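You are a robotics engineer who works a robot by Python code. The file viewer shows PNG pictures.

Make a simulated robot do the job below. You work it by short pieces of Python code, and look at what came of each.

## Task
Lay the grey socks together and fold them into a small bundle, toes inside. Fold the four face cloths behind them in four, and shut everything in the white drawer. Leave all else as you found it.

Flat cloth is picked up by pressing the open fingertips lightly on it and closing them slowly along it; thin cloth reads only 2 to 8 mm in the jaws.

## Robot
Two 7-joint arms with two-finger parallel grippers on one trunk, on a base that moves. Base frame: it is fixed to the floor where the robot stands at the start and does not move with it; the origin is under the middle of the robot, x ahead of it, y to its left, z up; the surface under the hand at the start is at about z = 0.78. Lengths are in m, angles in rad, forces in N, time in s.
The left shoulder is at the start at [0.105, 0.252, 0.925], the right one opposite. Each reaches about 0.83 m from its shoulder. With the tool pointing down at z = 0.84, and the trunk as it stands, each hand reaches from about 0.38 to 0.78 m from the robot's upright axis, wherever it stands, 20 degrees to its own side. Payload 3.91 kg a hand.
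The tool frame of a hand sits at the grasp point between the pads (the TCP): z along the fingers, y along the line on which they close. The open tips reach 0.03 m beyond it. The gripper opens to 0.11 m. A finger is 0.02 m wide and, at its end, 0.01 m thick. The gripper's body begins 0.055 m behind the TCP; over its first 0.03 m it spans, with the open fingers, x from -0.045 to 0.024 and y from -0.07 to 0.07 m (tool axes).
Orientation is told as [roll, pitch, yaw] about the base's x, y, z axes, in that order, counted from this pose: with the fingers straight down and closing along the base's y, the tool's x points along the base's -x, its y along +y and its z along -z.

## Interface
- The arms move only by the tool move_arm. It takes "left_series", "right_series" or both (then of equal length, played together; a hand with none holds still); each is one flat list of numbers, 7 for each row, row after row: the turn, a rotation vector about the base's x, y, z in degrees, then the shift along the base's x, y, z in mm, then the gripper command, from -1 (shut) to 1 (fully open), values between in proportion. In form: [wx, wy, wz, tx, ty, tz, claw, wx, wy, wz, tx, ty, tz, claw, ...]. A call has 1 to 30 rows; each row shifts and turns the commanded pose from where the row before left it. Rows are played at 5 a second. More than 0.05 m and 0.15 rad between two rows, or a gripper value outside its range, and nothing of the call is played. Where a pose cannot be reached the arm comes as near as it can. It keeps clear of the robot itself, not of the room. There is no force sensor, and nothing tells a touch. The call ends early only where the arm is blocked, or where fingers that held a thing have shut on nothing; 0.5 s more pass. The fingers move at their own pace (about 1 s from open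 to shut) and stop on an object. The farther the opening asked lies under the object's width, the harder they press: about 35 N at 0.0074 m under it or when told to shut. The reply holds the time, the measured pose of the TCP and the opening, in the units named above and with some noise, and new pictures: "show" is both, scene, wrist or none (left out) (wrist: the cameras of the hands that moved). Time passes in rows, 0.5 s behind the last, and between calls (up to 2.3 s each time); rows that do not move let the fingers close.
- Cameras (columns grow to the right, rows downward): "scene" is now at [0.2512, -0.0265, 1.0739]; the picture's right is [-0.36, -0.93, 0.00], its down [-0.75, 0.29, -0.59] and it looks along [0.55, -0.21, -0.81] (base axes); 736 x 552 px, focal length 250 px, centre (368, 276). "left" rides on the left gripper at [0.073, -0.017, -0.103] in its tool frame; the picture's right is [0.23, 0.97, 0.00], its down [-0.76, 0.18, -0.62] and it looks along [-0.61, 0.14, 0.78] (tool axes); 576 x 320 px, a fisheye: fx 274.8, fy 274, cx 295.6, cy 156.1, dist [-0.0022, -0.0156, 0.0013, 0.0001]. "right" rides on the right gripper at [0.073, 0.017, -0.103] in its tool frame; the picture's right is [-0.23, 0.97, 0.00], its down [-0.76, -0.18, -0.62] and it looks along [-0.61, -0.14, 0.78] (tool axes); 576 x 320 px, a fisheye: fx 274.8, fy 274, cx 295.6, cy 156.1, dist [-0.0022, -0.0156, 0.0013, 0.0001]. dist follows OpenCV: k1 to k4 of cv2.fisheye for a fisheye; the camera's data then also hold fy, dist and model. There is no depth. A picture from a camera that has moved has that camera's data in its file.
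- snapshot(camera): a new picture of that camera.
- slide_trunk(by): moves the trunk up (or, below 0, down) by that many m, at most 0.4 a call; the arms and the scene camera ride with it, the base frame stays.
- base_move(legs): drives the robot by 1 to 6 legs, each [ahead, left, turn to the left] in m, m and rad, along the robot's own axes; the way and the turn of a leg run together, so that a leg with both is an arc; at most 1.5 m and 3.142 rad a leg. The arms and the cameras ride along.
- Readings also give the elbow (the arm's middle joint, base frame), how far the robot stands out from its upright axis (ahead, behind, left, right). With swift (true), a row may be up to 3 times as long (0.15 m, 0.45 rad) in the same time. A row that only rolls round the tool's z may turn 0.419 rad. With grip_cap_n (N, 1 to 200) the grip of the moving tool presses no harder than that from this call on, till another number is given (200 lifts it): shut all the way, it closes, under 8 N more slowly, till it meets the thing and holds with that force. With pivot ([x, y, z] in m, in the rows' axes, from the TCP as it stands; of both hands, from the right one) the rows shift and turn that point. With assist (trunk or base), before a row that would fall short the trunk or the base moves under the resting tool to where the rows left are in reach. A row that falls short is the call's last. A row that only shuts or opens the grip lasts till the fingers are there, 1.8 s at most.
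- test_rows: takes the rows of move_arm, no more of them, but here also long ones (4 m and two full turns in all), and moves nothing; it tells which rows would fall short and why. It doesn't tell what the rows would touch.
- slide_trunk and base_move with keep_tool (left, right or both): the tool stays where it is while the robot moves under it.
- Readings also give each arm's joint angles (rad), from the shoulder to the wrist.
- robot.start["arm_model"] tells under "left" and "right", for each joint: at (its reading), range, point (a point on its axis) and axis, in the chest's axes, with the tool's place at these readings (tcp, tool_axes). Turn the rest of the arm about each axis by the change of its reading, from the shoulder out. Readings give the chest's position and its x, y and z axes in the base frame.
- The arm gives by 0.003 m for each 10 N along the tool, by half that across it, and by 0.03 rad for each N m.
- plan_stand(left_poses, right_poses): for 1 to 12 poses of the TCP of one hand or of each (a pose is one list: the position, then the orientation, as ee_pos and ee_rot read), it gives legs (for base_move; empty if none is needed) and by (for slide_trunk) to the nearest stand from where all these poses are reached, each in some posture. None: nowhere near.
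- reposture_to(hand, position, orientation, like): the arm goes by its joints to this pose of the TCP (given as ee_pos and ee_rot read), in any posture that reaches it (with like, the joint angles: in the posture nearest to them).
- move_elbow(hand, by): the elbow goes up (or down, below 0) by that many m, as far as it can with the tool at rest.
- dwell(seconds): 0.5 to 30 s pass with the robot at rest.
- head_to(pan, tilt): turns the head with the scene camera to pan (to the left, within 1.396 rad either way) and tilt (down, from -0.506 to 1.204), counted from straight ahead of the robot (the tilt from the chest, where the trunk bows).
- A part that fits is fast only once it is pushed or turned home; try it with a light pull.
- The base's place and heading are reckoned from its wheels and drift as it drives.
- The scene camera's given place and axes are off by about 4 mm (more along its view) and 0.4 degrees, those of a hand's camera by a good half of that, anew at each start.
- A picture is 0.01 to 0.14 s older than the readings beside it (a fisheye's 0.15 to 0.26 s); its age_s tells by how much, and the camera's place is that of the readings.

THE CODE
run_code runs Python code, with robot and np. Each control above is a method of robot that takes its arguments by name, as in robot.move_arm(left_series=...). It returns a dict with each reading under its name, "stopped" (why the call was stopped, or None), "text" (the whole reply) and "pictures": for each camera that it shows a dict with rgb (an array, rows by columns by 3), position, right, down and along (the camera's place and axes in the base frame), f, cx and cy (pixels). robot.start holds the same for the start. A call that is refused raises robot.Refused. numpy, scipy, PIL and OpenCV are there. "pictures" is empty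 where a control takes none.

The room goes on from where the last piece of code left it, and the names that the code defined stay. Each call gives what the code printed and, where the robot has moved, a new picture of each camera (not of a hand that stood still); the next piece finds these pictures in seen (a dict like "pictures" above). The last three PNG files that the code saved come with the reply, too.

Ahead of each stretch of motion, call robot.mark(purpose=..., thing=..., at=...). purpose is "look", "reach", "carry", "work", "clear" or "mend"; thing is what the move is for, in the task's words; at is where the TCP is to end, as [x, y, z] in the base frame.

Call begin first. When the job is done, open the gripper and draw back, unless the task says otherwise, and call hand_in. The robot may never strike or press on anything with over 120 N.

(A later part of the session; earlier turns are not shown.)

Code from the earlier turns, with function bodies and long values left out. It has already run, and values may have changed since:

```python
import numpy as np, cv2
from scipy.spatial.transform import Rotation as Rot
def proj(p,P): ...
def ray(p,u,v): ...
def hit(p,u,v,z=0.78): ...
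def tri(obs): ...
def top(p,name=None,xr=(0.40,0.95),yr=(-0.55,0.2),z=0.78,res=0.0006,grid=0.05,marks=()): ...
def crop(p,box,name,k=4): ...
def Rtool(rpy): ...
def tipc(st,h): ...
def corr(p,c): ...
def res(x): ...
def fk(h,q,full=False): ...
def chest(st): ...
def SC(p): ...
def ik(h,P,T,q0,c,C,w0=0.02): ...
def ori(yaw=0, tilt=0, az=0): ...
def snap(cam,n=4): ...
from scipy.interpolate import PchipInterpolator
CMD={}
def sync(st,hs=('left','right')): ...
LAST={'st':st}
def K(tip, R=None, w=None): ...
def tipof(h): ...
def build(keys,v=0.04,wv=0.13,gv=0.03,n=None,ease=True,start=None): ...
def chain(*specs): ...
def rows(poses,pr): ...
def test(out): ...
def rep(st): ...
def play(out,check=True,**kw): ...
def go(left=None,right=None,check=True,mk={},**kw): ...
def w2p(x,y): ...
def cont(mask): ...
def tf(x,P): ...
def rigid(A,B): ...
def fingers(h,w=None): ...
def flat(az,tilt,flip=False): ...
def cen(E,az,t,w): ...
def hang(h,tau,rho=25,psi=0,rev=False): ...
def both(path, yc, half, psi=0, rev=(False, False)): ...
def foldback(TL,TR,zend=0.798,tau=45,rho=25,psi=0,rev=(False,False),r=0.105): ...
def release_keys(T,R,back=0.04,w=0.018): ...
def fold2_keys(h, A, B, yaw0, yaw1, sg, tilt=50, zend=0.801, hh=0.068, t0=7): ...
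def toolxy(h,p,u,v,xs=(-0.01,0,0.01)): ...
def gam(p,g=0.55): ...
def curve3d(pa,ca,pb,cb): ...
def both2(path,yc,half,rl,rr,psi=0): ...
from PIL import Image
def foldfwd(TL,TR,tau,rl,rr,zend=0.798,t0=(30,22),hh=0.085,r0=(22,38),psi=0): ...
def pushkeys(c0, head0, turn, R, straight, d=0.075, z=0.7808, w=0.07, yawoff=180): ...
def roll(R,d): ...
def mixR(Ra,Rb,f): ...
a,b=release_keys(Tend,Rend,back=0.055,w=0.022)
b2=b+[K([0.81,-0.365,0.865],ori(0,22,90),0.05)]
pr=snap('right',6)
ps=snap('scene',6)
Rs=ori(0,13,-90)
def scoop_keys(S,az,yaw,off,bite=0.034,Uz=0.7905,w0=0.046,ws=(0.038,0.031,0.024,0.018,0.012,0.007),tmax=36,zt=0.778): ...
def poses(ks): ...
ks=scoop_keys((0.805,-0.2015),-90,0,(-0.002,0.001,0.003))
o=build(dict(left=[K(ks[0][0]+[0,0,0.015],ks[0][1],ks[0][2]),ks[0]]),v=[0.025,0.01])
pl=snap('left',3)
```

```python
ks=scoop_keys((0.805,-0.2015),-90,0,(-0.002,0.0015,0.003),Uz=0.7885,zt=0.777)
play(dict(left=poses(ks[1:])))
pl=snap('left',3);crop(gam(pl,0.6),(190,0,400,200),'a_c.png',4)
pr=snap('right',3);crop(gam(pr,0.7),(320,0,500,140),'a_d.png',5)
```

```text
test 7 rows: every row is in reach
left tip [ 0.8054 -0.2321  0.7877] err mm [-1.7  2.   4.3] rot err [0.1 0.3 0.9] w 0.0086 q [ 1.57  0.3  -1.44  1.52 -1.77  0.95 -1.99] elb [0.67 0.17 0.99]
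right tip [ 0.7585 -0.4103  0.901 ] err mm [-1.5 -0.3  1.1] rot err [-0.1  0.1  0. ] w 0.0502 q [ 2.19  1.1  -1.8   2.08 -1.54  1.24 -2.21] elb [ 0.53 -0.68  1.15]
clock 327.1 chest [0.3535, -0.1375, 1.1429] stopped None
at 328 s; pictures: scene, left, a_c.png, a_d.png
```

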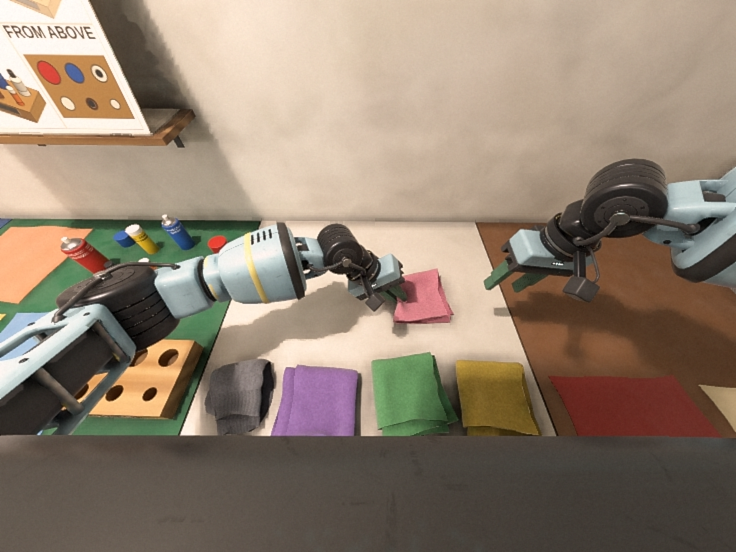

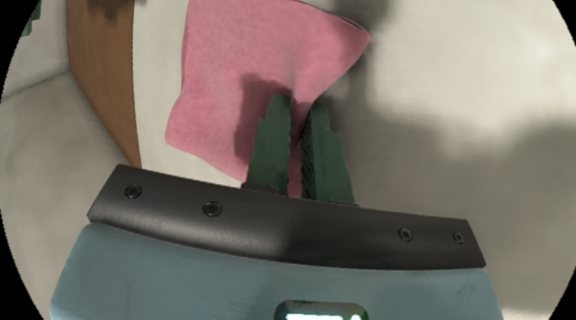

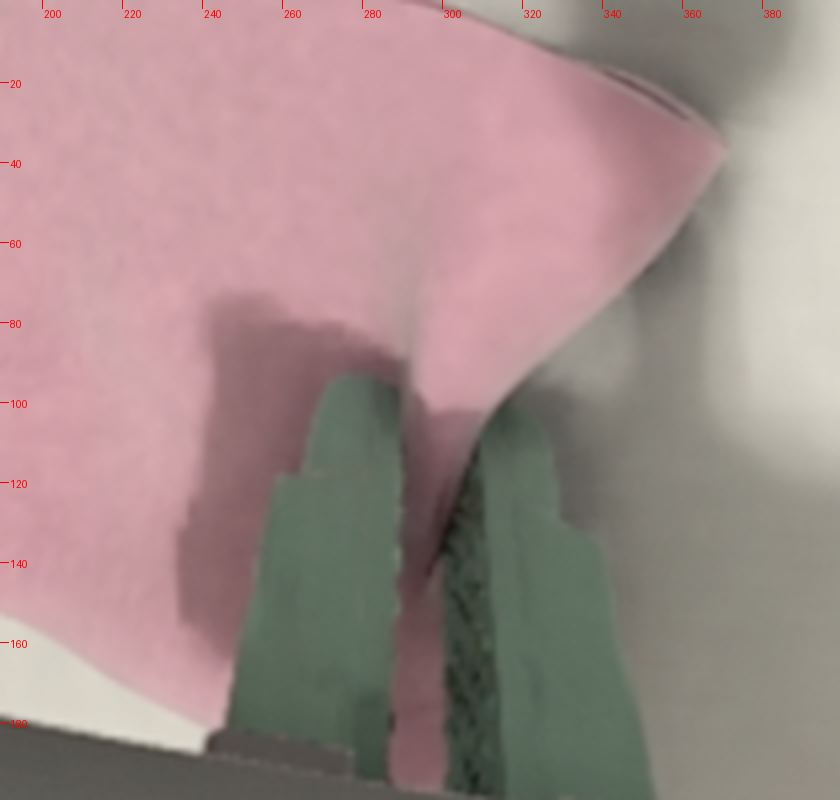

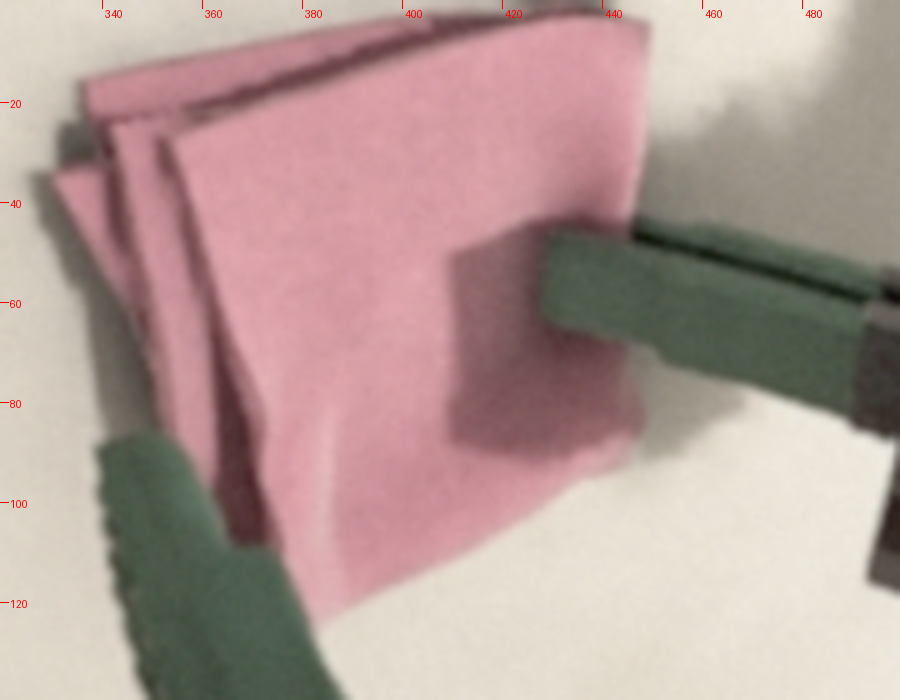

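```python
robot.mark(purpose='carry',thing='pink face cloth',at=[0.80,0.0,1.01])
Rh=ori(0,30,-90)
go(left=[K([0.807,-0.225,0.83],ori(0,36,-90)),K([0.805,-0.16,0.93],ori(0,34,-90)),K([0.80,-0.02,0.985],Rh)],v=[0.02,0.03,0.033])
for i in range(2): ps=snap('scene',2)
pl=snap('left',2)
crop(gam(ps,0.7),(240,190,380,320),'a_c.png',7)
```

```text
test 12 rows: every row is in reach
left tip [ 0.7978 -0.018   0.9884] err mm [-2.4  2.   3.4] rot err [-0.1  0.2  0.9] w 0.0083 q [ 1.87  0.85 -1.21  1.9  -1.36  1.36 -2.06] elb [0.63 0.34 1.1 ]
right tip [ 0.7587 -0.4104  0.9009] err mm [-1.3 -0.4  1. ] rot err [-0.1  0.1  0. ] w 0.0502 q [ 2.19  1.1  -1.8   2.08 -1.53  1.25 -2.21] elb [ 0.53 -0.68  1.15]
clock 331.3 chest [0.3537, -0.1377, 1.1419] stopped None
at 333 s; pictures: scene, left, a_c.png
```

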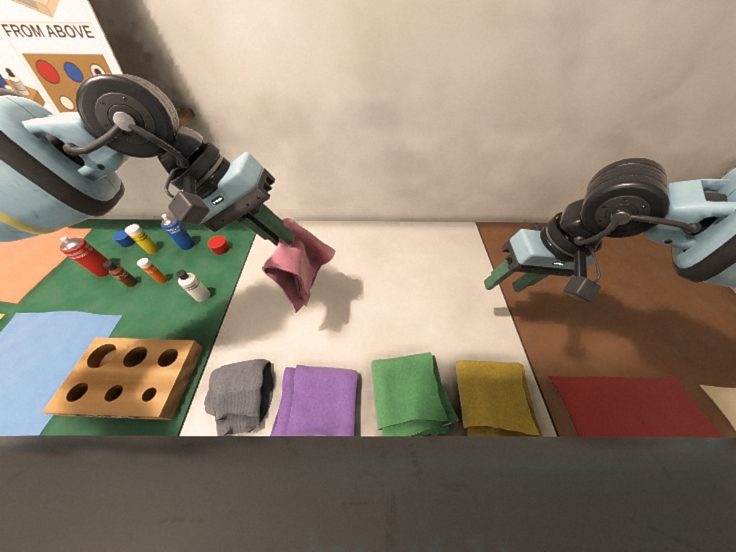

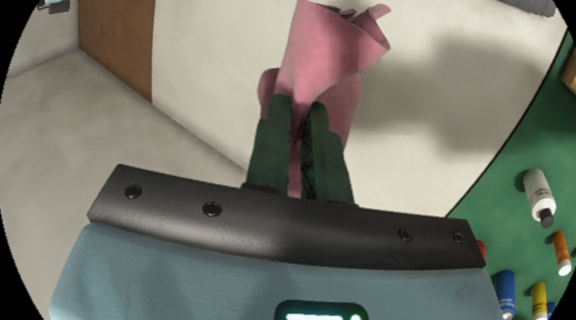

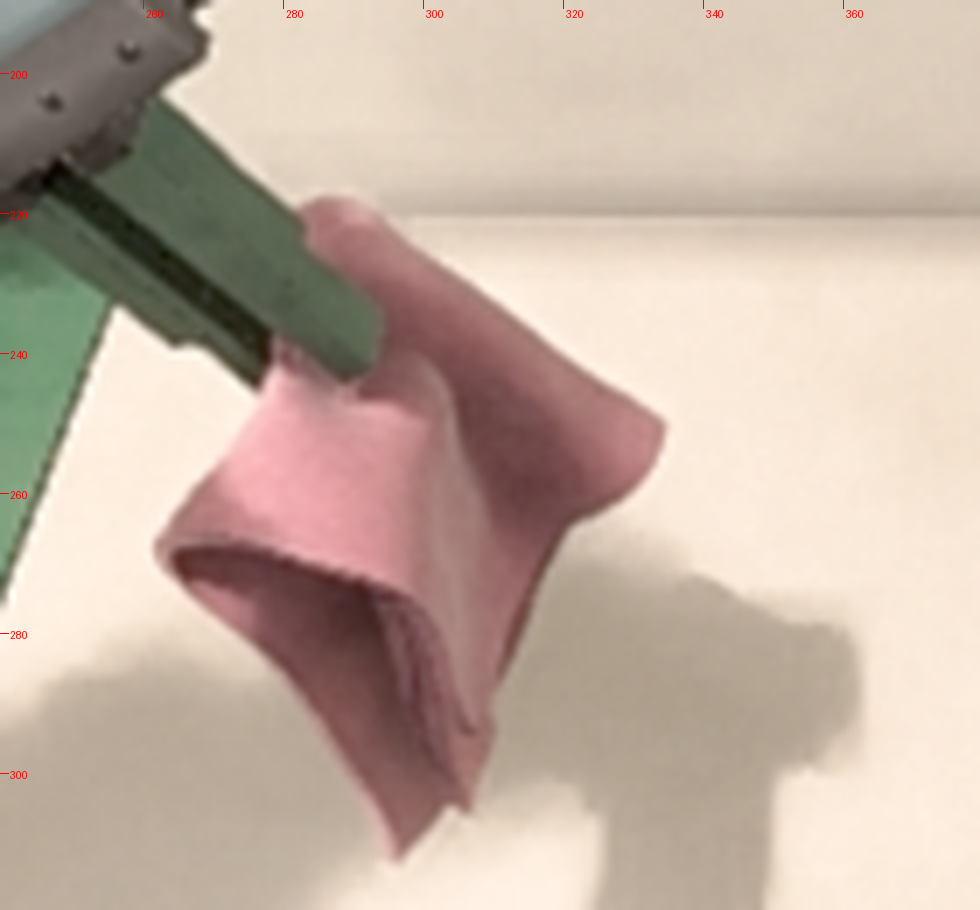

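```python
robot.mark(purpose='reach',thing='white drawer',at=[0.51,-0.16,0.688])
st=robot.base_move(legs=[[-0.27,0,0]]);LAST['st']=st;sync(st);print(st['text'])
ps=snap('scene',6)
crop(gam(ps,0.6),(220,250,560,440),'a_c.png',4)
```

```text
clock: 335.4
left_ee_pos: [0.5354, 0.0037, 1.0142]
left_ee_rot: [-0.52, 0.002, 0.012]
left_grip_width: 0.0083
left_joint angles: [1.876, 0.845, -1.213, 1.904, -1.36, 1.365, -2.054]
left_elbow: [0.365, 0.344, 1.1029]
right_ee_pos: [0.4914, -0.4089, 0.9303]
right_ee_rot: [0.182, -0.103, -0.012]
right_grip_width: 0.0502
right_joint angles: [2.192, 1.101, -1.799, 2.079, -1.534, 1.246, -2.21]
right_elbow: [0.2673, -0.6711, 1.1519]
trunk travel left (down, up): [-0.396, 0.118]
robot x, y, heading: [0.047, -0.1258, -0.035]
stands out: [0.53, 0.29, 0.56, 0.61]
chest position: [0.0907, -0.1291, 1.1419]
chest axes: [[0.8896, -0.029, -0.4558], [0.0326, 0.9995, 0.0], [0.4556, -0.0149, 0.8901]]
head pan, tilt: [-0.002, 0.92]
at 336 s; pictures: scene, right, left, a_c.png
```

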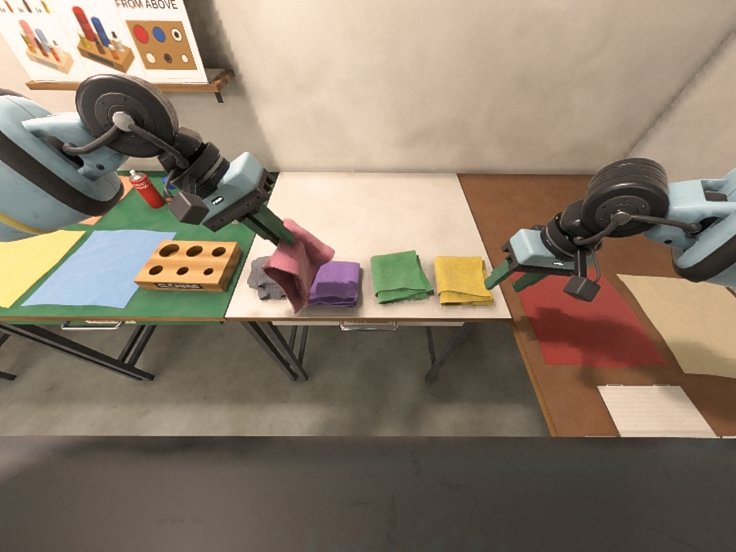

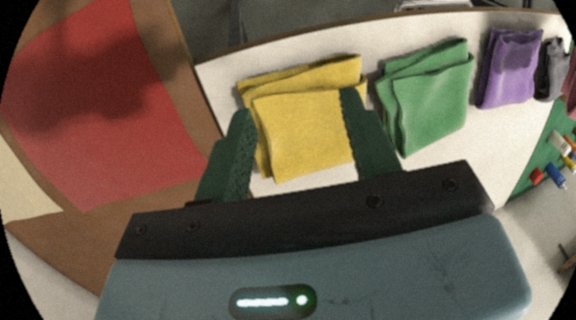

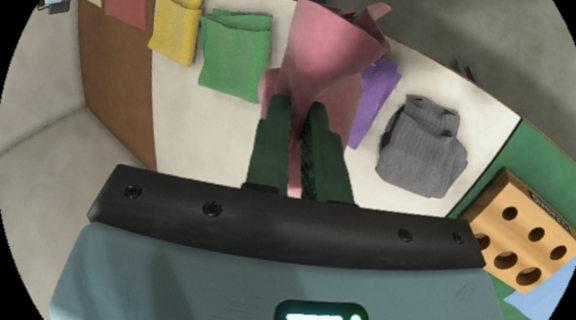

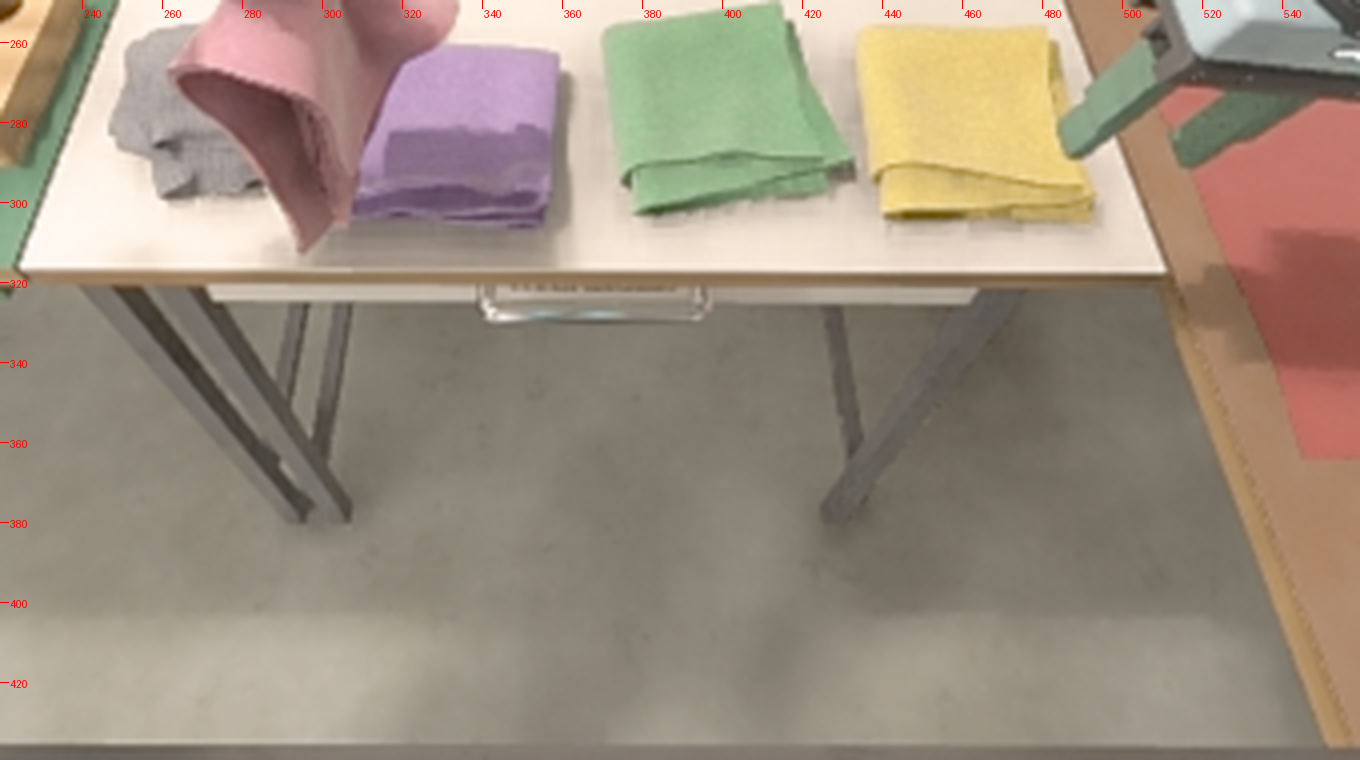

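```python
pd0=ps
for n,u,v,z in (('bar L',342,329,0.688),('bar R',394,329,0.688),('edge L',226,316.5,0.777),('edge R',511,317,0.777),('front L',272,324.5,0.63),('front R',463,325,0.63),('brown',549,435,0.777),('brown2',512,320,0.777)):
    print(n,hit(ps,u,v,z).round(4))
top(gam(ps,0.8),'a_scene.png',xr=(0.45,0.72),yr=(-0.5,0.2),z=0.785,res=0.0006)
PSI=-1.7
Rh0=hang('right',72,10,PSI)
ax=np.array([np.cos(np.radians(PSI)),np.sin(np.radians(PSI)),0])
B=np.array([0.51,-0.16,0.688])
def onbar(B,R,d=0.018): return B+d*R[:,2]
kr=[K([0.44,-0.33,0.86],mixR(CMD['right'][1],Rh0,0.35),0.045),K([0.43,-0.21,0.76],mixR(CMD['right'][1],Rh0,0.8),0.04),K(onbar(B,Rh0,-0.05),Rh0,0.04),K(onbar(B,Rh0),Rh0,0.04)]
for s,tau in ((0.04,72),(0.10,55),(0.16,35),(0.21,20),(0.26,10)):
    R=hang('right',tau,10,PSI);kr.append(K(onbar(B-s*ax,R),R))
o=build(dict(right=kr));test(o)
st=LAST['st'];c=np.array(st['chest position']);Cx=np.array(st['chest axes']).T;q=np.array(st['right_joint angles'])
```

```text
bar L [ 0.5157 -0.082   0.688 ]
bar R [ 0.5118 -0.2165  0.688 ]
edge L [0.5128 0.1742 0.777 ]
edge R [ 0.4925 -0.4746  0.777 ]
front L [0.5626 0.1245 0.63  ]
front R [ 0.5448 -0.4234  0.63  ]
brown [ 0.2651 -0.4556  0.777 ]
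brown2 [ 0.485  -0.4741  0.777 ]
test 26 rows: right hand would fall short: row 7, 8, 10, 11, 12, 13, 14, 17 (row 7: joint 4 at its end (1 is at the shoulder); short by 0.025 m and 0.122 rad; another posture of the arm reaches the last pose; with assist the robot looks for a place from which the rows are in reach)
at 336 s; pictures: scene, a_scene.png
```

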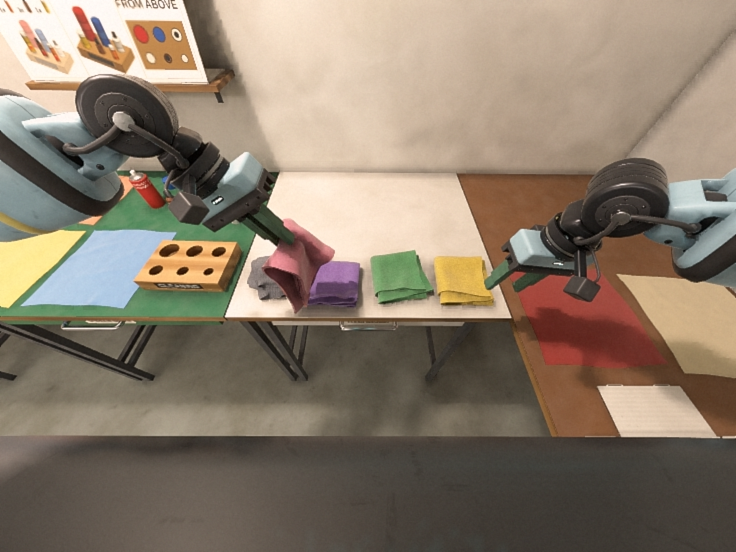

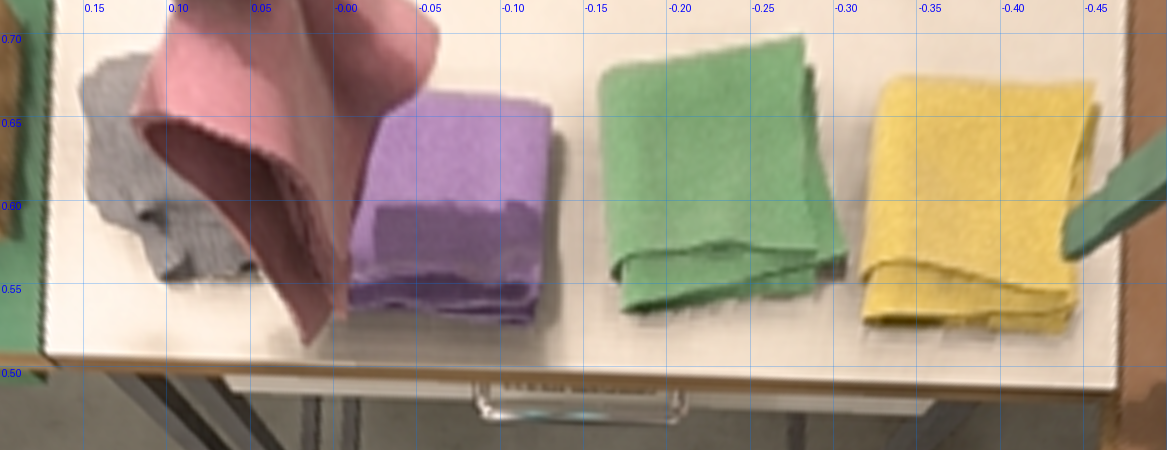

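```python
def simq(h,poses_,st=None,every=1):
    st=st or LAST['st'];c=np.array(st['chest position']);Cx=np.array(st['chest axes']).T;q=np.array(st[h+'_joint angles'])
    for i,(P,R,w) in enumerate(poses_):
        q,ep,er=ik(h,P,R,q,c,Cx)
        if i%every==0 or i==len(poses_)-1:
            _,_,pts,_=fk(h,q,True);W=(Cx@pts.T).T+c
            print(i+1,(P+0.03*R[:,2]).round(3),q.round(2),'elb',W[3].round(2),'wr',W[5].round(2),round(ep,3),round(er,3))
B=np.array([0.5135,-0.16,0.688])
Rh0=hang('right',70,12,PSI)
kr0=[K([0.47,-0.29,0.86],hang('right',14,14,45),0.045),K([0.455,-0.20,0.765],hang('right',46,16,8),0.04),K(onbar(B,Rh0,-0.045),Rh0,0.04)]
kr=kr0+[K(onbar(B,Rh0),Rh0,0.04)]
for s,tau in ((0.04,66),(0.10,48),(0.16,30),(0.21,16),(0.26,6)):
    R=hang('right',tau,12,PSI);kr.append(K(onbar(B-s*ax,R),R))
o=build(dict(right=kr));test(o);simq('right',o['right'],every=2)
```

```text
test 29 rows: right hand would fall short: row 13, 14, 15, 16, 17, 18 (row 13: joint 5 at its end (1 is at the shoulder); short by 0.014 m and 0.07 rad; another posture of the arm reaches the last pose; with assist the robot looks for a place from which the rows are in reach)
1 [ 0.492 -0.394  0.899] [ 2.19  1.08 -1.8   2.08 -1.53  1.24 -2.13] elb [ 0.27 -0.67  1.15] wr [ 0.47 -0.44  1.11] 0.0 0.0
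3 [ 0.484 -0.356  0.89 ] [ 2.16  1.01 -1.8   2.09 -1.5   1.2  -1.83] elb [ 0.29 -0.65  1.15] wr [ 0.47 -0.41  1.1 ] 0.0 0.0
5 [ 0.476 -0.32   0.876] [ 2.11  0.94 -1.8   2.08 -1.49  1.13 -1.54] elb [ 0.31 -0.64  1.14] wr [ 0.47 -0.38  1.09] 0.0 0.0
7 [ 0.47  -0.288  0.859] [ 2.06  0.89 -1.81  2.09 -1.53  1.05 -1.25] elb [ 0.32 -0.63  1.13] wr [ 0.47 -0.36  1.07] 0.0 0.0
9 [ 0.464 -0.258  0.836] [ 1.94  0.9  -1.81  2.24 -1.97  0.91 -0.81] elb [ 0.32 -0.63  1.1 ] wr [ 0.42 -0.35  1.03] 0.0 0.0
11 [ 0.458 -0.23   0.806] [ 1.69  0.85 -1.75  2.32 -2.52  0.97 -0.38] elb [ 0.32 -0.62  1.04] wr [ 0.37 -0.32  0.98] 0.0 0.0
13 [ 0.455 -0.206  0.774] [ 0.67  0.59 -0.83  2.29 -2.83  1.2  -0.87] elb [ 0.17 -0.55  0.85] wr [ 0.34 -0.3   0.93] 0.002 0.082
15 [ 0.457 -0.187  0.742] [-0.05 -0.37 -0.17  2.16 -2.83  0.81 -2.2 ] elb [-0.02 -0.25  0.85] wr [ 0.29 -0.27  0.85] 0.002 0.115
17 [ 0.469 -0.171  0.709] [-0.08 -0.37 -0.23  1.92 -2.83  0.29 -2.27] elb [-0.03 -0.25  0.86] wr [ 0.27 -0.22  0.78] 0.001 0.047
19 [ 0.53  -0.157  0.682] [ 0.14 -0.37 -0.19  1.65 -2.83  0.16 -2.24] elb [ 0.03 -0.25  0.83] wr [ 0.33 -0.21  0.75] 0.001 0.054
21 [ 0.465 -0.155  0.679] [-0.04 -0.37 -0.22  1.84 -2.83  0.33 -2.22] elb [-0.02 -0.25  0.85] wr [ 0.27 -0.22  0.77] 0.003 0.139
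23 [ 0.417 -0.153  0.676] [-0.14 -0.37 -0.22  1.99 -2.83  0.6  -2.15] elb [-0.05 -0.25  0.86] wr [ 0.25 -0.24  0.79] 0.005 0.26
25 [ 0.366 -0.152  0.673] [-0.21 -0.37 -0.2   2.12 -2.83  0.9  -2.04] elb [-0.07 -0.25  0.88] wr [ 0.24 -0.26  0.82] 0.007 0.363
27 [ 0.312 -0.15   0.671] [ 1.25  0.41 -1.84  2.18 -2.83  1.45  0.29] elb [ 0.31 -0.49  0.9 ] wr [ 0.25 -0.19  0.88] 0.0 0.0
29 [ 0.256 -0.149  0.67 ] [ 1.21  0.41 -1.82  2.22 -2.69  1.46  0.31] elb [ 0.3  -0.49  0.89] wr [ 0.23 -0.19  0.88] 0.0 0.0
at 336 s; pictures: scene
```

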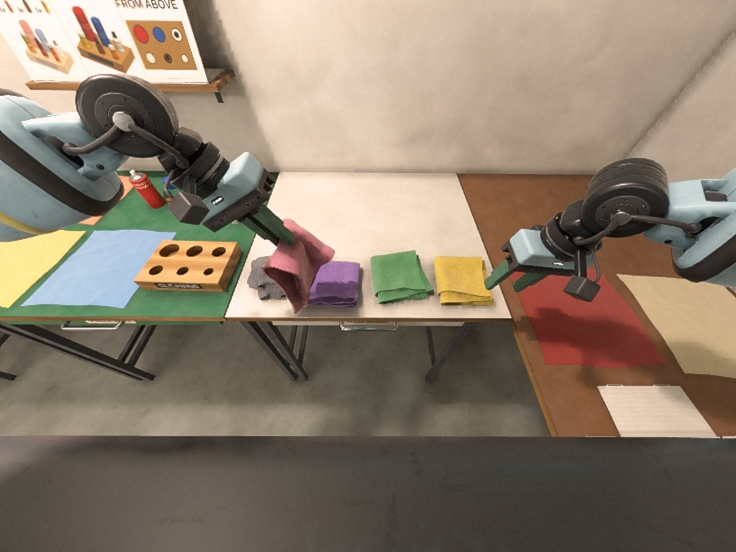

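```python
def swivel(h,P,R,c,Cx,n=40,seed=0,q6sign=1):
    rng=np.random.default_rng(seed);out=[]
    for i in range(n):
        q0=np.array([rng.uniform(0,2.2),rng.uniform(-0.2,1.3),rng.uniform(-2.2,0),rng.uniform(1,2.3),rng.uniform(-2.8,-1) if q6sign>0 else rng.uniform(-0.8,1.2),q6sign*rng.uniform(0.3,1.5),rng.uniform(-2.5,2.5)])
        q,ep,er=ik(h,P,R,q0,c,Cx)
        if ep<0.001 and er<0.01 and q[5]*q6sign>0:
            _,_,pts,_=fk(h,q,True);W=(Cx@pts.T).T+c;out.append((W[3],q))
    return out
for tau,rho in ((70,12),(70,25),(65,25),(75,32),(62,20),(62,30)):
    R=hang('right',tau,rho,PSI)
    # clearance of the gripper body to the table slab
    P=onbar(B,R)-0.03*R[:,2];cs=np.array([P+R@np.array([x,y,z]) for x in(-0.045,0.024) for y in(-0.07,0.07) for z in(-0.055,-0.085)]);k=np.argmax(cs[:,0])
    s=''
    for d in (0.018,-0.03):
        o_=swivel('right',onbar(B,R,d)-0.03*R[:,2],R,c,Cx,n=16)
        if o_:
            e=max(o_,key=lambda t:t[0][2]);s+=' | best elbow %s q %s'%(e[0].round(2),e[1].round(2))
        else: s+=' | none'
    print(tau,rho,'front corner',cs[k].round(3),s)
```

```text
70 12 front corner [ 0.483 -0.217  0.773]  | best elbow [ 0.13 -0.43  0.8 ] q [ 0.52  0.21 -0.92  1.66  2.18  0.74 -0.23] | best elbow [ 0.09 -0.44  0.8 ] q [ 0.39  0.26 -0.91  1.82  2.15  0.77 -0.28]
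70 25 front corner [ 0.496 -0.229  0.768]  | best elbow [ 0.04 -0.27  0.82] q [ 0.18 -0.32 -0.14  1.68 -2.4   0.39 -2.59] | best elbow [-0.   -0.28  0.83] q [ 0.04 -0.29 -0.16  1.85 -2.39  0.43 -2.58]
65 25 front corner [ 0.503 -0.229  0.769]  | best elbow [ 0.27 -0.52  0.88] q [ 1.09  0.49 -1.62  1.72  2.46  0.87  0.27] | best elbow [ 0.25 -0.55  0.88] q [ 1.02  0.59 -1.6   1.9   2.43  0.93  0.21]
75 32 front corner [ 0.498 -0.233  0.764]  | best elbow [ 0.08 -0.41  0.8 ] q [ 0.35  0.13 -0.54  1.62 -2.83  0.1  -1.7 ] | best elbow [ 0.04 -0.43  0.81] q [ 0.22  0.21 -0.52  1.78 -2.83  0.11 -1.69]
62 20 front corner [ 0.502 -0.225  0.772]  | best elbow [ 0.27 -0.51  0.87] q [ 1.07  0.46 -1.58  1.74  2.57  0.97  0.17] | best elbow [ 0.25 -0.53  0.87] q [ 1.01  0.54 -1.57  1.92  2.55  1.06  0.11]
62 30 front corner [ 0.513 -0.232  0.766]  | best elbow [ 0.27 -0.53  0.89] q [ 1.11  0.53 -1.61  1.73  2.5   0.74  0.28] | best elbow [ 0.25 -0.56  0.89] q [ 1.04  0.64 -1.58  1.91  2.49  0.8   0.22]
at 336 s; pictures: none, as the robot has not moved
```

```python
for tau,rho in ((62,8),(58,0)):
    R=hang('right',tau,rho,PSI)
    for rv in (False,True):
        R_=hang('right',tau,rho,PSI,rv)
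        o_=swivel('right',onbar(B,R,-0.05)-0.03*R[:,2],R_,c,Cx,n=24,q6sign=-1)
        o_.sort(key=lambda t:t[0][2])
        print(tau,rho,rv)
        for e,q_ in o_[::max(1,len(o_)//6)]: print('   ',e.round(2),q_.round(2))
```

```text
62 8 False
    [ 0.07 -0.42  0.8 ] [ 0.32  0.18 -0.85  1.94 -0.8  -0.92  2.59]
    [ 0.03 -0.37  0.81] [ 0.18  0.03 -0.67  1.94 -0.8  -0.76  2.37]
    [ 0.01 -0.34  0.81] [ 0.11 -0.06 -0.59  1.94 -0.77 -0.67  2.25]
    [ 0.18 -0.48  0.83] [ 0.72  0.39 -1.3   1.94 -0.69 -1.24  2.97]
    [ 0.29 -0.49  0.88] [ 1.13  0.41 -1.76  1.94 -0.52 -1.47 -2.97]
    [ 0.29 -0.49  0.88] [ 1.13  0.41 -1.76  1.94 -0.52 -1.47 -2.97]
    [ 0.32 -0.48  0.9 ] [ 1.28  0.37 -1.92  1.94 -0.43 -1.54 -2.84]
    [ 0.4  -0.41  0.99] [ 1.66  0.13 -2.36  1.94 -0.12 -1.67 -2.38]
62 8 True
    [ 0.06 -0.41  0.8 ] [ 0.29  0.15 -0.81  1.94 -0.8  -0.88 -0.6 ]
    [ 0.05 -0.4   0.8 ] [ 0.26  0.12 -0.77  1.94 -0.8  -0.85 -0.64]
    [ 0.12 -0.46  0.81] [ 0.5   0.31 -1.06  1.94 -0.76 -1.08 -0.37]
    [ 0.16 -0.48  0.82] [ 0.63  0.36 -1.2   1.94 -0.73 -1.18 -0.25]
    [ 0.21 -0.49  0.84] [ 0.83  0.41 -1.42  1.94 -0.65 -1.31 -0.08]
    [ 0.24 -0.5   0.85] [ 0.95  0.42 -1.56  1.94 -0.6  -1.38  0.02]
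    [ 0.27 -0.49  0.87] [ 1.07  0.42 -1.69  1.94 -0.54 -1.45  0.12]
    [ 0.41 -0.4   1.  ] [ 1.7   0.09 -2.4   1.94 -0.08 -1.68  0.82]
58 0 False
    [ 0.11 -0.41  0.8 ] [ 0.47  0.16 -1.    1.9  -0.79 -1.23  2.66]
    [ 0.06 -0.36  0.8 ] [ 0.29  0.02 -0.81  1.9  -0.87 -1.06  2.48]
    [ 0.03 -0.32  0.81] [ 0.18 -0.11 -0.68  1.9  -0.91 -0.91  2.34]
    [ 0.22 -0.45  0.83] [ 0.82  0.3  -1.38  1.9  -0.6  -1.49  2.97]
    [ 0.31 -0.46  0.88] [ 1.19  0.29 -1.77  1.9  -0.35 -1.67 -2.97]
    [ 0.31 -0.46  0.88] [ 1.19  0.29 -1.77  1.9  -0.35 -1.67 -2.97]
    [ 0.35 -0.44  0.92] [ 1.38  0.24 -1.97  1.9  -0.19 -1.72 -2.78]
    [ 0.41 -0.38  1.  ] [ 1.71  0.02 -2.33  1.9   0.15 -1.73 -2.35]
58 0 True
    [ 0.1 -0.4  0.8] [ 0.41  0.11 -0.93  1.9  -0.82 -1.18 -0.54]
    [ 0.07 -0.37  0.8 ] [ 0.32  0.05 -0.84  1.9  -0.86 -1.09 -0.63]
    [ 0.06 -0.36  0.8 ] [ 0.29  0.01 -0.8   1.9  -0.87 -1.05 -0.67]
    [ 0.16 -0.44  0.81] [ 0.63  0.24 -1.18  1.9  -0.71 -1.37 -0.34]
    [ 0.17 -0.44  0.81] [ 0.67  0.26 -1.22  1.9  -0.68 -1.39 -0.3 ]
    [ 0.26 -0.46  0.85] [ 0.98  0.31 -1.54  1.9  -0.5  -1.57 -0.03]
    [ 0.29 -0.46  0.87] [ 1.11  0.31 -1.69  1.9  -0.41 -1.64  0.09]
    [ 0.4  -0.4   0.98] [ 1.61  0.1  -2.22  1.9   0.04 -1.74  0.65]
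at 336 s; pictures: none, as the robot has not moved
```

```python
def jpath(h,qs,w,st=None,maxr=0.135,maxp=0.042):
    st=st or LAST['st'];c=np.array(st['chest position']);Cx=np.array(st['chest axes']).T
    qs=np.array(qs);t=np.r_[0,np.cumsum(np.abs(np.diff(qs,axis=0)).max(1))];f=PchipInterpolator(t,qs)
    ts=np.linspace(0,t[-1],400);L=[]
    for s in ts:
        P,T=fk(h,f(s));L.append((Cx@P+c,Cx@T,f(s)))
    dP=CMD[h][0]-L[0][0];dR=Rot.from_matrix(CMD[h][1]@L[0][1].T).as_rotvec()
    L=[(p+dP*(1-i/399),Rot.from_rotvec(dR*(1-i/399)).as_matrix()@r,q) for i,(p,r,q) in enumerate(L)]
    d=np.r_[0,np.cumsum([max(np.linalg.norm(b[0]-a[0])/maxp,Rot.from_matrix(b[1]@a[1].T).magnitude()/maxr) for a,b in zip(L[:-1],L[1:])])]
    N=int(np.ceil(d[-1]+1));sp=np.ones(N);sp[0]=sp[-1]=0.5
    idx=np.searchsorted(d,np.cumsum(sp)/sp.sum()*d[-1]-1e-9)
    return [(L[i][0],L[i][1],w) for i in idx],[L[i][2] for i in idx]
Rv=hang('right',62,8,PSI,True)
Ppre=onbar(B,Rv,-0.045)
qe,ep,er=ik('right',Ppre-0.03*Rv[:,2],Rv,np.array([1.3,0.37,-1.92,1.94,-0.43,-1.54,0.3]),c,Cx);print(qe.round(2),ep,er)
q0=np.array(LAST['st']['right_joint angles'])
qm=(q0*0.55+qe*0.45)+np.array([0,0.05,0,0.15,0,0,0])
ps_,qs_=jpath('right',[q0,qm,qe],0.04)
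for (P,R,w),q_ in zip(ps_,qs_):
    _,_,pts,_=fk('right',q_,True);W=(Cx@pts.T).T+c
    print((P+0.03*R[:,2]).round(3),R[:,2].round(2),'cam',(P+R@[0.073,0.017,-0.103]).round(2),'elb',W[3].round(2),q_[4:].round(2))
test(dict(right=ps_))
```

```text
[ 1.28  0.37 -1.92  1.93 -0.42 -1.53  0.31] 4.391576695126551e-09 5.521757711401202e-08
[ 0.491 -0.385  0.896] [ 0.09  0.24 -0.97] cam [ 0.41 -0.4   1.02] elb [ 0.27 -0.67  1.15] [-1.51  1.19 -2.16]
[ 0.483 -0.355  0.889] [ 0.08  0.33 -0.94] cam [ 0.4  -0.37  1.02] elb [ 0.28 -0.67  1.14] [-1.47  1.09 -2.07]
[ 0.476 -0.327  0.885] [ 0.06  0.42 -0.91] cam [ 0.4  -0.35  1.01] elb [ 0.28 -0.66  1.14] [-1.44  1.   -1.99]
[ 0.469 -0.301  0.882] [ 0.04  0.5  -0.86] cam [ 0.4  -0.33  1.01] elb [ 0.29 -0.66  1.13] [-1.4   0.91 -1.91]
[ 0.462 -0.276  0.881] [ 0.03  0.58 -0.82] cam [ 0.4  -0.32  1.01] elb [ 0.29 -0.66  1.13] [-1.36  0.82 -1.82]
[ 0.456 -0.254  0.881] [ 0.02  0.64 -0.77] cam [ 0.4  -0.3   1.01] elb [ 0.3  -0.65  1.12] [-1.33  0.74 -1.75]
[ 0.451 -0.234  0.883] [ 0.02  0.7  -0.71] cam [ 0.4  -0.29  1.01] elb [ 0.3  -0.65  1.12] [-1.3   0.65 -1.67]
[ 0.448 -0.216  0.885] [ 0.02  0.75 -0.66] cam [ 0.4  -0.28  1.02] elb [ 0.31 -0.64  1.11] [-1.27  0.58 -1.6 ]
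[ 0.444 -0.198  0.888] [ 0.02  0.8  -0.6 ] cam [ 0.4  -0.27  1.02] elb [ 0.31 -0.64  1.1 ] [-1.23  0.49 -1.53]
[ 0.442 -0.183  0.89 ] [ 0.03  0.84 -0.55] cam [ 0.41 -0.26  1.02] elb [ 0.31 -0.64  1.1 ] [-1.2   0.42 -1.46]
[ 0.441 -0.17   0.893] [ 0.05  0.87 -0.49] cam [ 0.41 -0.25  1.02] elb [ 0.32 -0.63  1.09] [-1.17  0.34 -1.39]
[ 0.441 -0.156  0.896] [ 0.07  0.9  -0.44] cam [ 0.42 -0.24  1.02] elb [ 0.32 -0.63  1.08] [-1.14  0.26 -1.31]
[ 0.442 -0.145  0.899] [ 0.09  0.92 -0.39] cam [ 0.42 -0.24  1.02] elb [ 0.32 -0.62  1.08] [-1.11  0.18 -1.24]
[ 0.443 -0.136  0.901] [ 0.12  0.93 -0.34] cam [ 0.43 -0.23  1.02] elb [ 0.33 -0.62  1.07] [-1.08  0.11 -1.18]
[ 0.445 -0.127  0.902] [ 0.15  0.94 -0.3 ] cam [ 0.43 -0.23  1.01] elb [ 0.33 -0.62  1.06] [-1.05  0.03 -1.11]
[ 0.448 -0.119  0.903] [ 0.19  0.95 -0.26] cam [ 0.44 -0.23  1.01] elb [ 0.33 -0.61  1.06] [-1.02 -0.04 -1.04]
[ 0.452 -0.113  0.902] [ 0.23  0.95 -0.22] cam [ 0.44 -0.23  1.  ] elb [ 0.33 -0.61  1.05] [-0.99 -0.12 -0.97]
[ 0.456 -0.107  0.901] [ 0.28  0.94 -0.19] cam [ 0.45 -0.23  0.99] elb [ 0.34 -0.6   1.04] [-0.96 -0.19 -0.9 ]
[ 0.461 -0.104  0.898] [ 0.32  0.93 -0.17] cam [ 0.45 -0.23  0.99] elb [ 0.34 -0.6   1.04] [-0.93 -0.26 -0.84]
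[ 0.466 -0.101  0.894] [ 0.38  0.91 -0.15] cam [ 0.46 -0.23  0.97] elb [ 0.34 -0.59  1.03] [-0.9  -0.34 -0.77]
[ 0.472 -0.099  0.889] [ 0.43  0.89 -0.14] cam [ 0.46 -0.23  0.96] elb [ 0.34 -0.58  1.02] [-0.87 -0.42 -0.7 ]
[ 0.478 -0.098  0.882] [ 0.48  0.87 -0.13] cam [ 0.47 -0.23  0.95] elb [ 0.34 -0.58  1.01] [-0.84 -0.49 -0.63]
[ 0.483 -0.098  0.874] [ 0.53  0.84 -0.14] cam [ 0.47 -0.24  0.94] elb [ 0.34 -0.57  1.  ] [-0.81 -0.57 -0.56]
[ 0.489 -0.099  0.864] [ 0.58  0.8  -0.14] cam [ 0.47 -0.24  0.92] elb [ 0.34 -0.57  1.  ] [-0.78 -0.65 -0.49]
[ 0.493 -0.101  0.853] [ 0.63  0.76 -0.16] cam [ 0.47 -0.24  0.9 ] elb [ 0.34 -0.56  0.99] [-0.75 -0.72 -0.42]
[ 0.497 -0.104  0.841] [ 0.68  0.71 -0.17] cam [ 0.46 -0.25  0.89] elb [ 0.34 -0.55  0.98] [-0.72 -0.8  -0.35]
[ 0.501 -0.109  0.827] [ 0.72  0.66 -0.2 ] cam [ 0.46 -0.25  0.87] elb [ 0.34 -0.55  0.97] [-0.68 -0.88 -0.28]
[ 0.502 -0.113  0.814] [ 0.76  0.61 -0.23] cam [ 0.45 -0.25  0.85] elb [ 0.34 -0.54  0.96] [-0.65 -0.96 -0.21]
[ 0.503 -0.119  0.798] [ 0.8   0.54 -0.26] cam [ 0.44 -0.25  0.84] elb [ 0.34 -0.53  0.95] [-0.62 -1.04 -0.13]
[ 0.502 -0.126  0.783] [ 0.83  0.48 -0.3 ] cam [ 0.43 -0.25  0.82] elb [ 0.34 -0.52  0.95] [-0.59 -1.13 -0.05]
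[ 0.499 -0.134  0.765] [ 0.85  0.4  -0.33] cam [ 0.42 -0.26  0.8 ] elb [ 0.34 -0.51  0.94] [-0.55 -1.22  0.03]
[ 0.495 -0.142  0.749] [ 0.87  0.33 -0.37] cam [ 0.4  -0.26  0.79] elb [ 0.33 -0.51  0.93] [-0.52 -1.3   0.1 ]
[ 0.488 -0.151  0.733] [ 0.88  0.25 -0.41] cam [ 0.38 -0.26  0.77] elb [ 0.33 -0.5   0.92] [-0.48 -1.39  0.19]
[ 0.479 -0.161  0.716] [ 0.88  0.15 -0.45] cam [ 0.36 -0.25  0.76] elb [ 0.32 -0.49  0.91] [-0.44 -1.49  0.27]
[ 0.474 -0.165  0.709] [ 0.88  0.11 -0.46] cam [ 0.36 -0.25  0.75] elb [ 0.32 -0.48  0.9 ] [-0.42 -1.53  0.31]
test 35 rows: every row is in reach
at 336 s; pictures: scene
```

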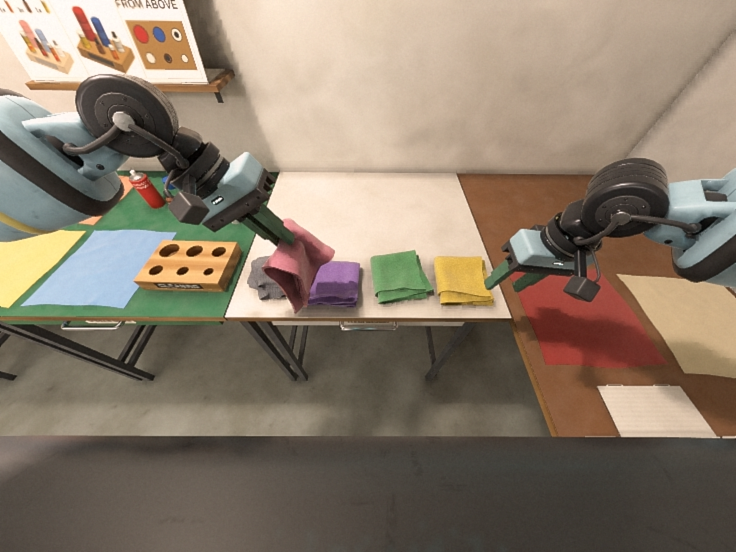

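```python
def bodypts(P,R,w=0.04):
    L=[(x,y,z) for x in(-0.045,0.024) for y in(-0.07,0.07) for z in(-0.055,-0.085)]+[(x,sy*(w/2+0.01),0.03) for x in(-0.01,0.01) for sy in(-1,1)]+[(0.095,y,z) for y in(-0.035,0.035) for z in(-0.085,-0.125)]
    return P+np.array(L)@R.T
res={}
for rv in (False,True):
    Rv=hang('right',62,6,PSI,rv)
    Ppre=onbar(B,Rv,-0.05)
    qe,ep,er=ik('right',Ppre-0.03*Rv[:,2],Rv,np.array([1.4,0.33,-2.05,1.94,-0.33,-1.6,0.45 if rv else -2.7]),c,Cx)
    qm=(q0*0.55+qe*0.45)+np.array([0,0.10,0,0.22,0,0,0]);qn=(q0*0.2+qe*0.8)+np.array([-0.05,0.08,0.03,0.24,0,0,0])
    ps_,qs_=jpath('right',[q0,qm,qn,qe],0.04,maxr=0.142)
    print(rv,qe.round(2),len(ps_))
    for i,((P,R,w),q_) in enumerate(zip(ps_,qs_)):
        bp=bodypts(P,R);low=bp[bp[:,2]<0.81]
        if i%2==0: print('  ',(P+0.03*R[:,2]).round(3),R[:,2].round(2),'max x low',low[:,0].max().round(3) if len(low) else None)
    kr=[K(onbar(B,Rv),Rv,0.04)]
    for s,tau in ((0.03,62),(0.10,46),(0.16,30),(0.21,16),(0.26,6)):
        R=hang('right',tau,6,PSI,rv);kr.append(K(onbar(B-s*ax,R),R))
    o=build(dict(right=kr),start=dict(right=list(ps_[-1])))
    test(dict(right=ps_));test(dict(right=ps_+o['right']));res[rv]=ps_
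```

```text
False [ 1.39  0.29 -2.05  1.93 -0.33 -1.63 -2.72] 21
   [ 0.489 -0.383  0.896] [ 0.09  0.25 -0.97] max x low None
   [ 0.464 -0.303  0.885] [ 0.04  0.5  -0.87] max x low None
   [ 0.439 -0.233  0.888] [ 0.    0.71 -0.71] max x low None
   [ 0.422 -0.173  0.901] [ 0.02  0.87 -0.5 ] max x low None
   [ 0.423 -0.131  0.912] [ 0.12  0.95 -0.3 ] max x low None
   [ 0.438 -0.108  0.908] [ 0.29  0.94 -0.18] max x low None
   [ 0.452 -0.098  0.882] [ 0.49  0.86 -0.16] max x low None
   [ 0.456 -0.1    0.84 ] [ 0.66  0.71 -0.24] max x low 0.448
   [ 0.455 -0.114  0.79 ] [ 0.78  0.51 -0.36] max x low 0.444
   [ 0.465 -0.141  0.739] [ 0.85  0.27 -0.45] max x low 0.482
   [ 0.469 -0.164  0.711] [ 0.88  0.08 -0.47] max x low 0.484
test 21 rows: every row is in reach
test 32 rows: every row is in reach
True [ 1.39  0.29 -2.05  1.93 -0.33 -1.64  0.42] 34
   [ 0.49  -0.385  0.896] [ 0.09  0.24 -0.97] max x low None
   [ 0.471 -0.324  0.886] [ 0.05  0.43 -0.9 ] max x low None
   [ 0.453 -0.272  0.885] [ 0.02  0.59 -0.81] max x low None
   [ 0.437 -0.229  0.889] [ 0.    0.72 -0.7 ] max x low None
   [ 0.426 -0.193  0.896] [ 0.    0.82 -0.58] max x low None
   [ 0.421 -0.164  0.904] [ 0.03  0.89 -0.46] max x low None
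   [ 0.42  -0.142  0.91 ] [ 0.08  0.93 -0.36] max x low None
   [ 0.425 -0.125  0.913] [ 0.15  0.95 -0.27] max x low None
   [ 0.433 -0.113  0.911] [ 0.24  0.95 -0.21] max x low None
   [ 0.441 -0.105  0.904] [ 0.33  0.93 -0.17] max x low None
   [ 0.448 -0.1    0.891] [ 0.43  0.89 -0.15] max x low None
   [ 0.453 -0.098  0.874] [ 0.53  0.83 -0.17] max x low 0.409
   [ 0.456 -0.099  0.853] [ 0.62  0.76 -0.21] max x low 0.385
   [ 0.455 -0.102  0.828] [ 0.7   0.67 -0.27] max x low 0.461
   [ 0.454 -0.111  0.798] [ 0.76  0.54 -0.35] max x low 0.453
   [ 0.461 -0.13   0.757] [ 0.83  0.36 -0.43] max x low 0.477
   [ 0.469 -0.157  0.719] [ 0.87  0.14 -0.47] max x low 0.484
test 34 rows: every row is in reach
test 45 rows: every row is in reach
at 336 s; pictures: scene
```

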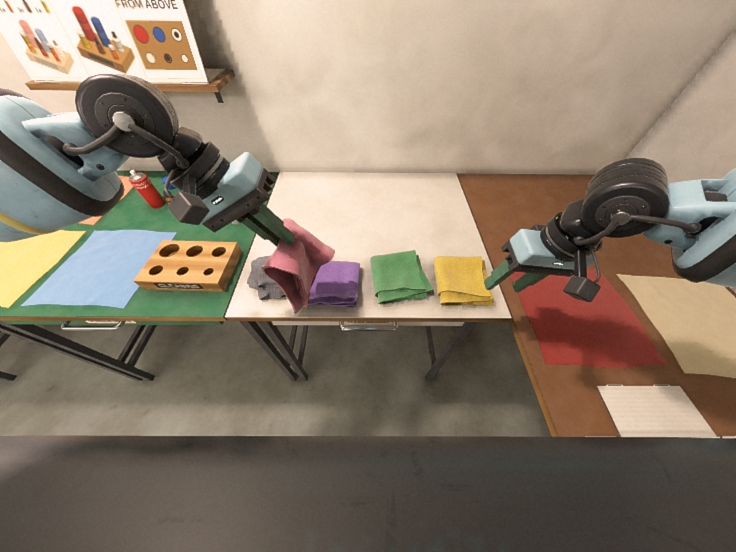

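```python
robot.mark(purpose='reach',thing='white drawer',at=[0.50,-0.16,0.694])
ps_=res[False]
ol=build(dict(left=[K([0.56,0.06,0.995],None)]),n=16)['left']
st=play(dict(right=ps_[:16],left=ol),check=False)
```

```text
left tip [0.5593 0.0595 0.9956] err mm [-0.7 -0.4  0.6] rot err [-0.1  0.1  0. ] w 0.0083 q [ 1.86  0.95 -1.16  1.79 -1.28  1.44 -2.26] elb [0.34 0.37 1.1 ]
right tip [ 0.4532 -0.1051  0.8157] err mm [-0.2 -0.3 -0.5] rot err [-0.2  0.1 -0. ] w 0.04 q [ 1.6   0.48 -2.08  2.2  -0.55 -1.14 -2.53] elb [ 0.37 -0.52  0.99]
clock 339.6 chest [0.0908, -0.1293, 1.1414] stopped None
at 340 s; pictures: scene, right, left
```

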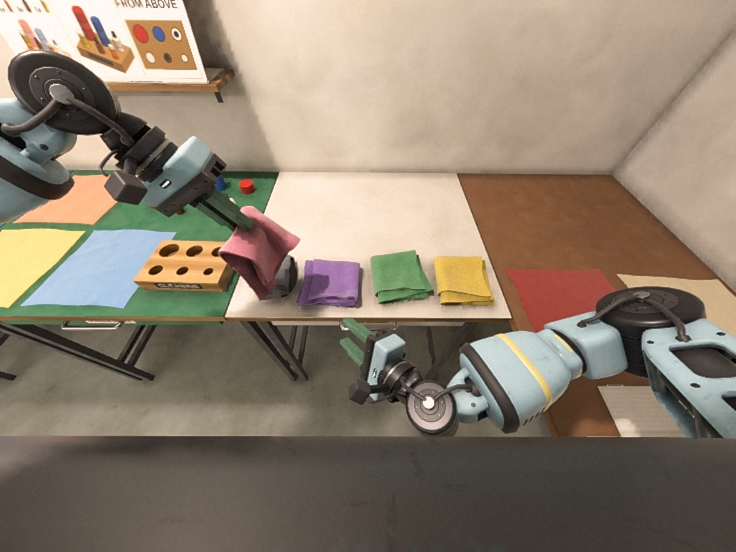

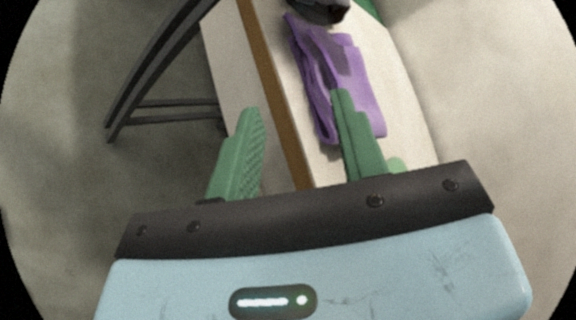

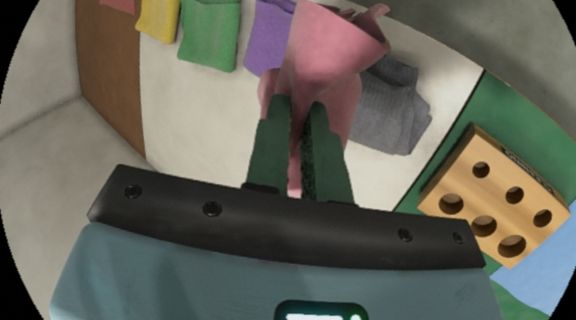

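```python
st=play(dict(right=ps_[16:]))
pr=snap('right',6);ph1=pr;ps=snap('scene',4)
Image.fromarray(gam(pr,0.65)['rgb']).resize((1152,640),Image.LANCZOS).save('a_right.png')
```

```text
test 5 rows: every row is in reach
left tip [0.5592 0.0594 0.9955] err mm [-0.7 -0.5  0.5] rot err [-0.1  0.1 -0.1] w 0.0083 q [ 1.86  0.95 -1.16  1.79 -1.28  1.44 -2.26] elb [0.34 0.37 1.1 ]
right tip [ 0.4695 -0.164   0.7114] err mm [ 0.1 -0.1  0. ] rot err [ 0.   0.1 -0. ] w 0.04 q [ 1.4   0.29 -2.05  1.93 -0.32 -1.64 -2.72] elb [ 0.35 -0.46  0.92]
clock 342.0 chest [0.0909, -0.1291, 1.1414] stopped None
at 342 s; pictures: scene, right, a_right.png
```

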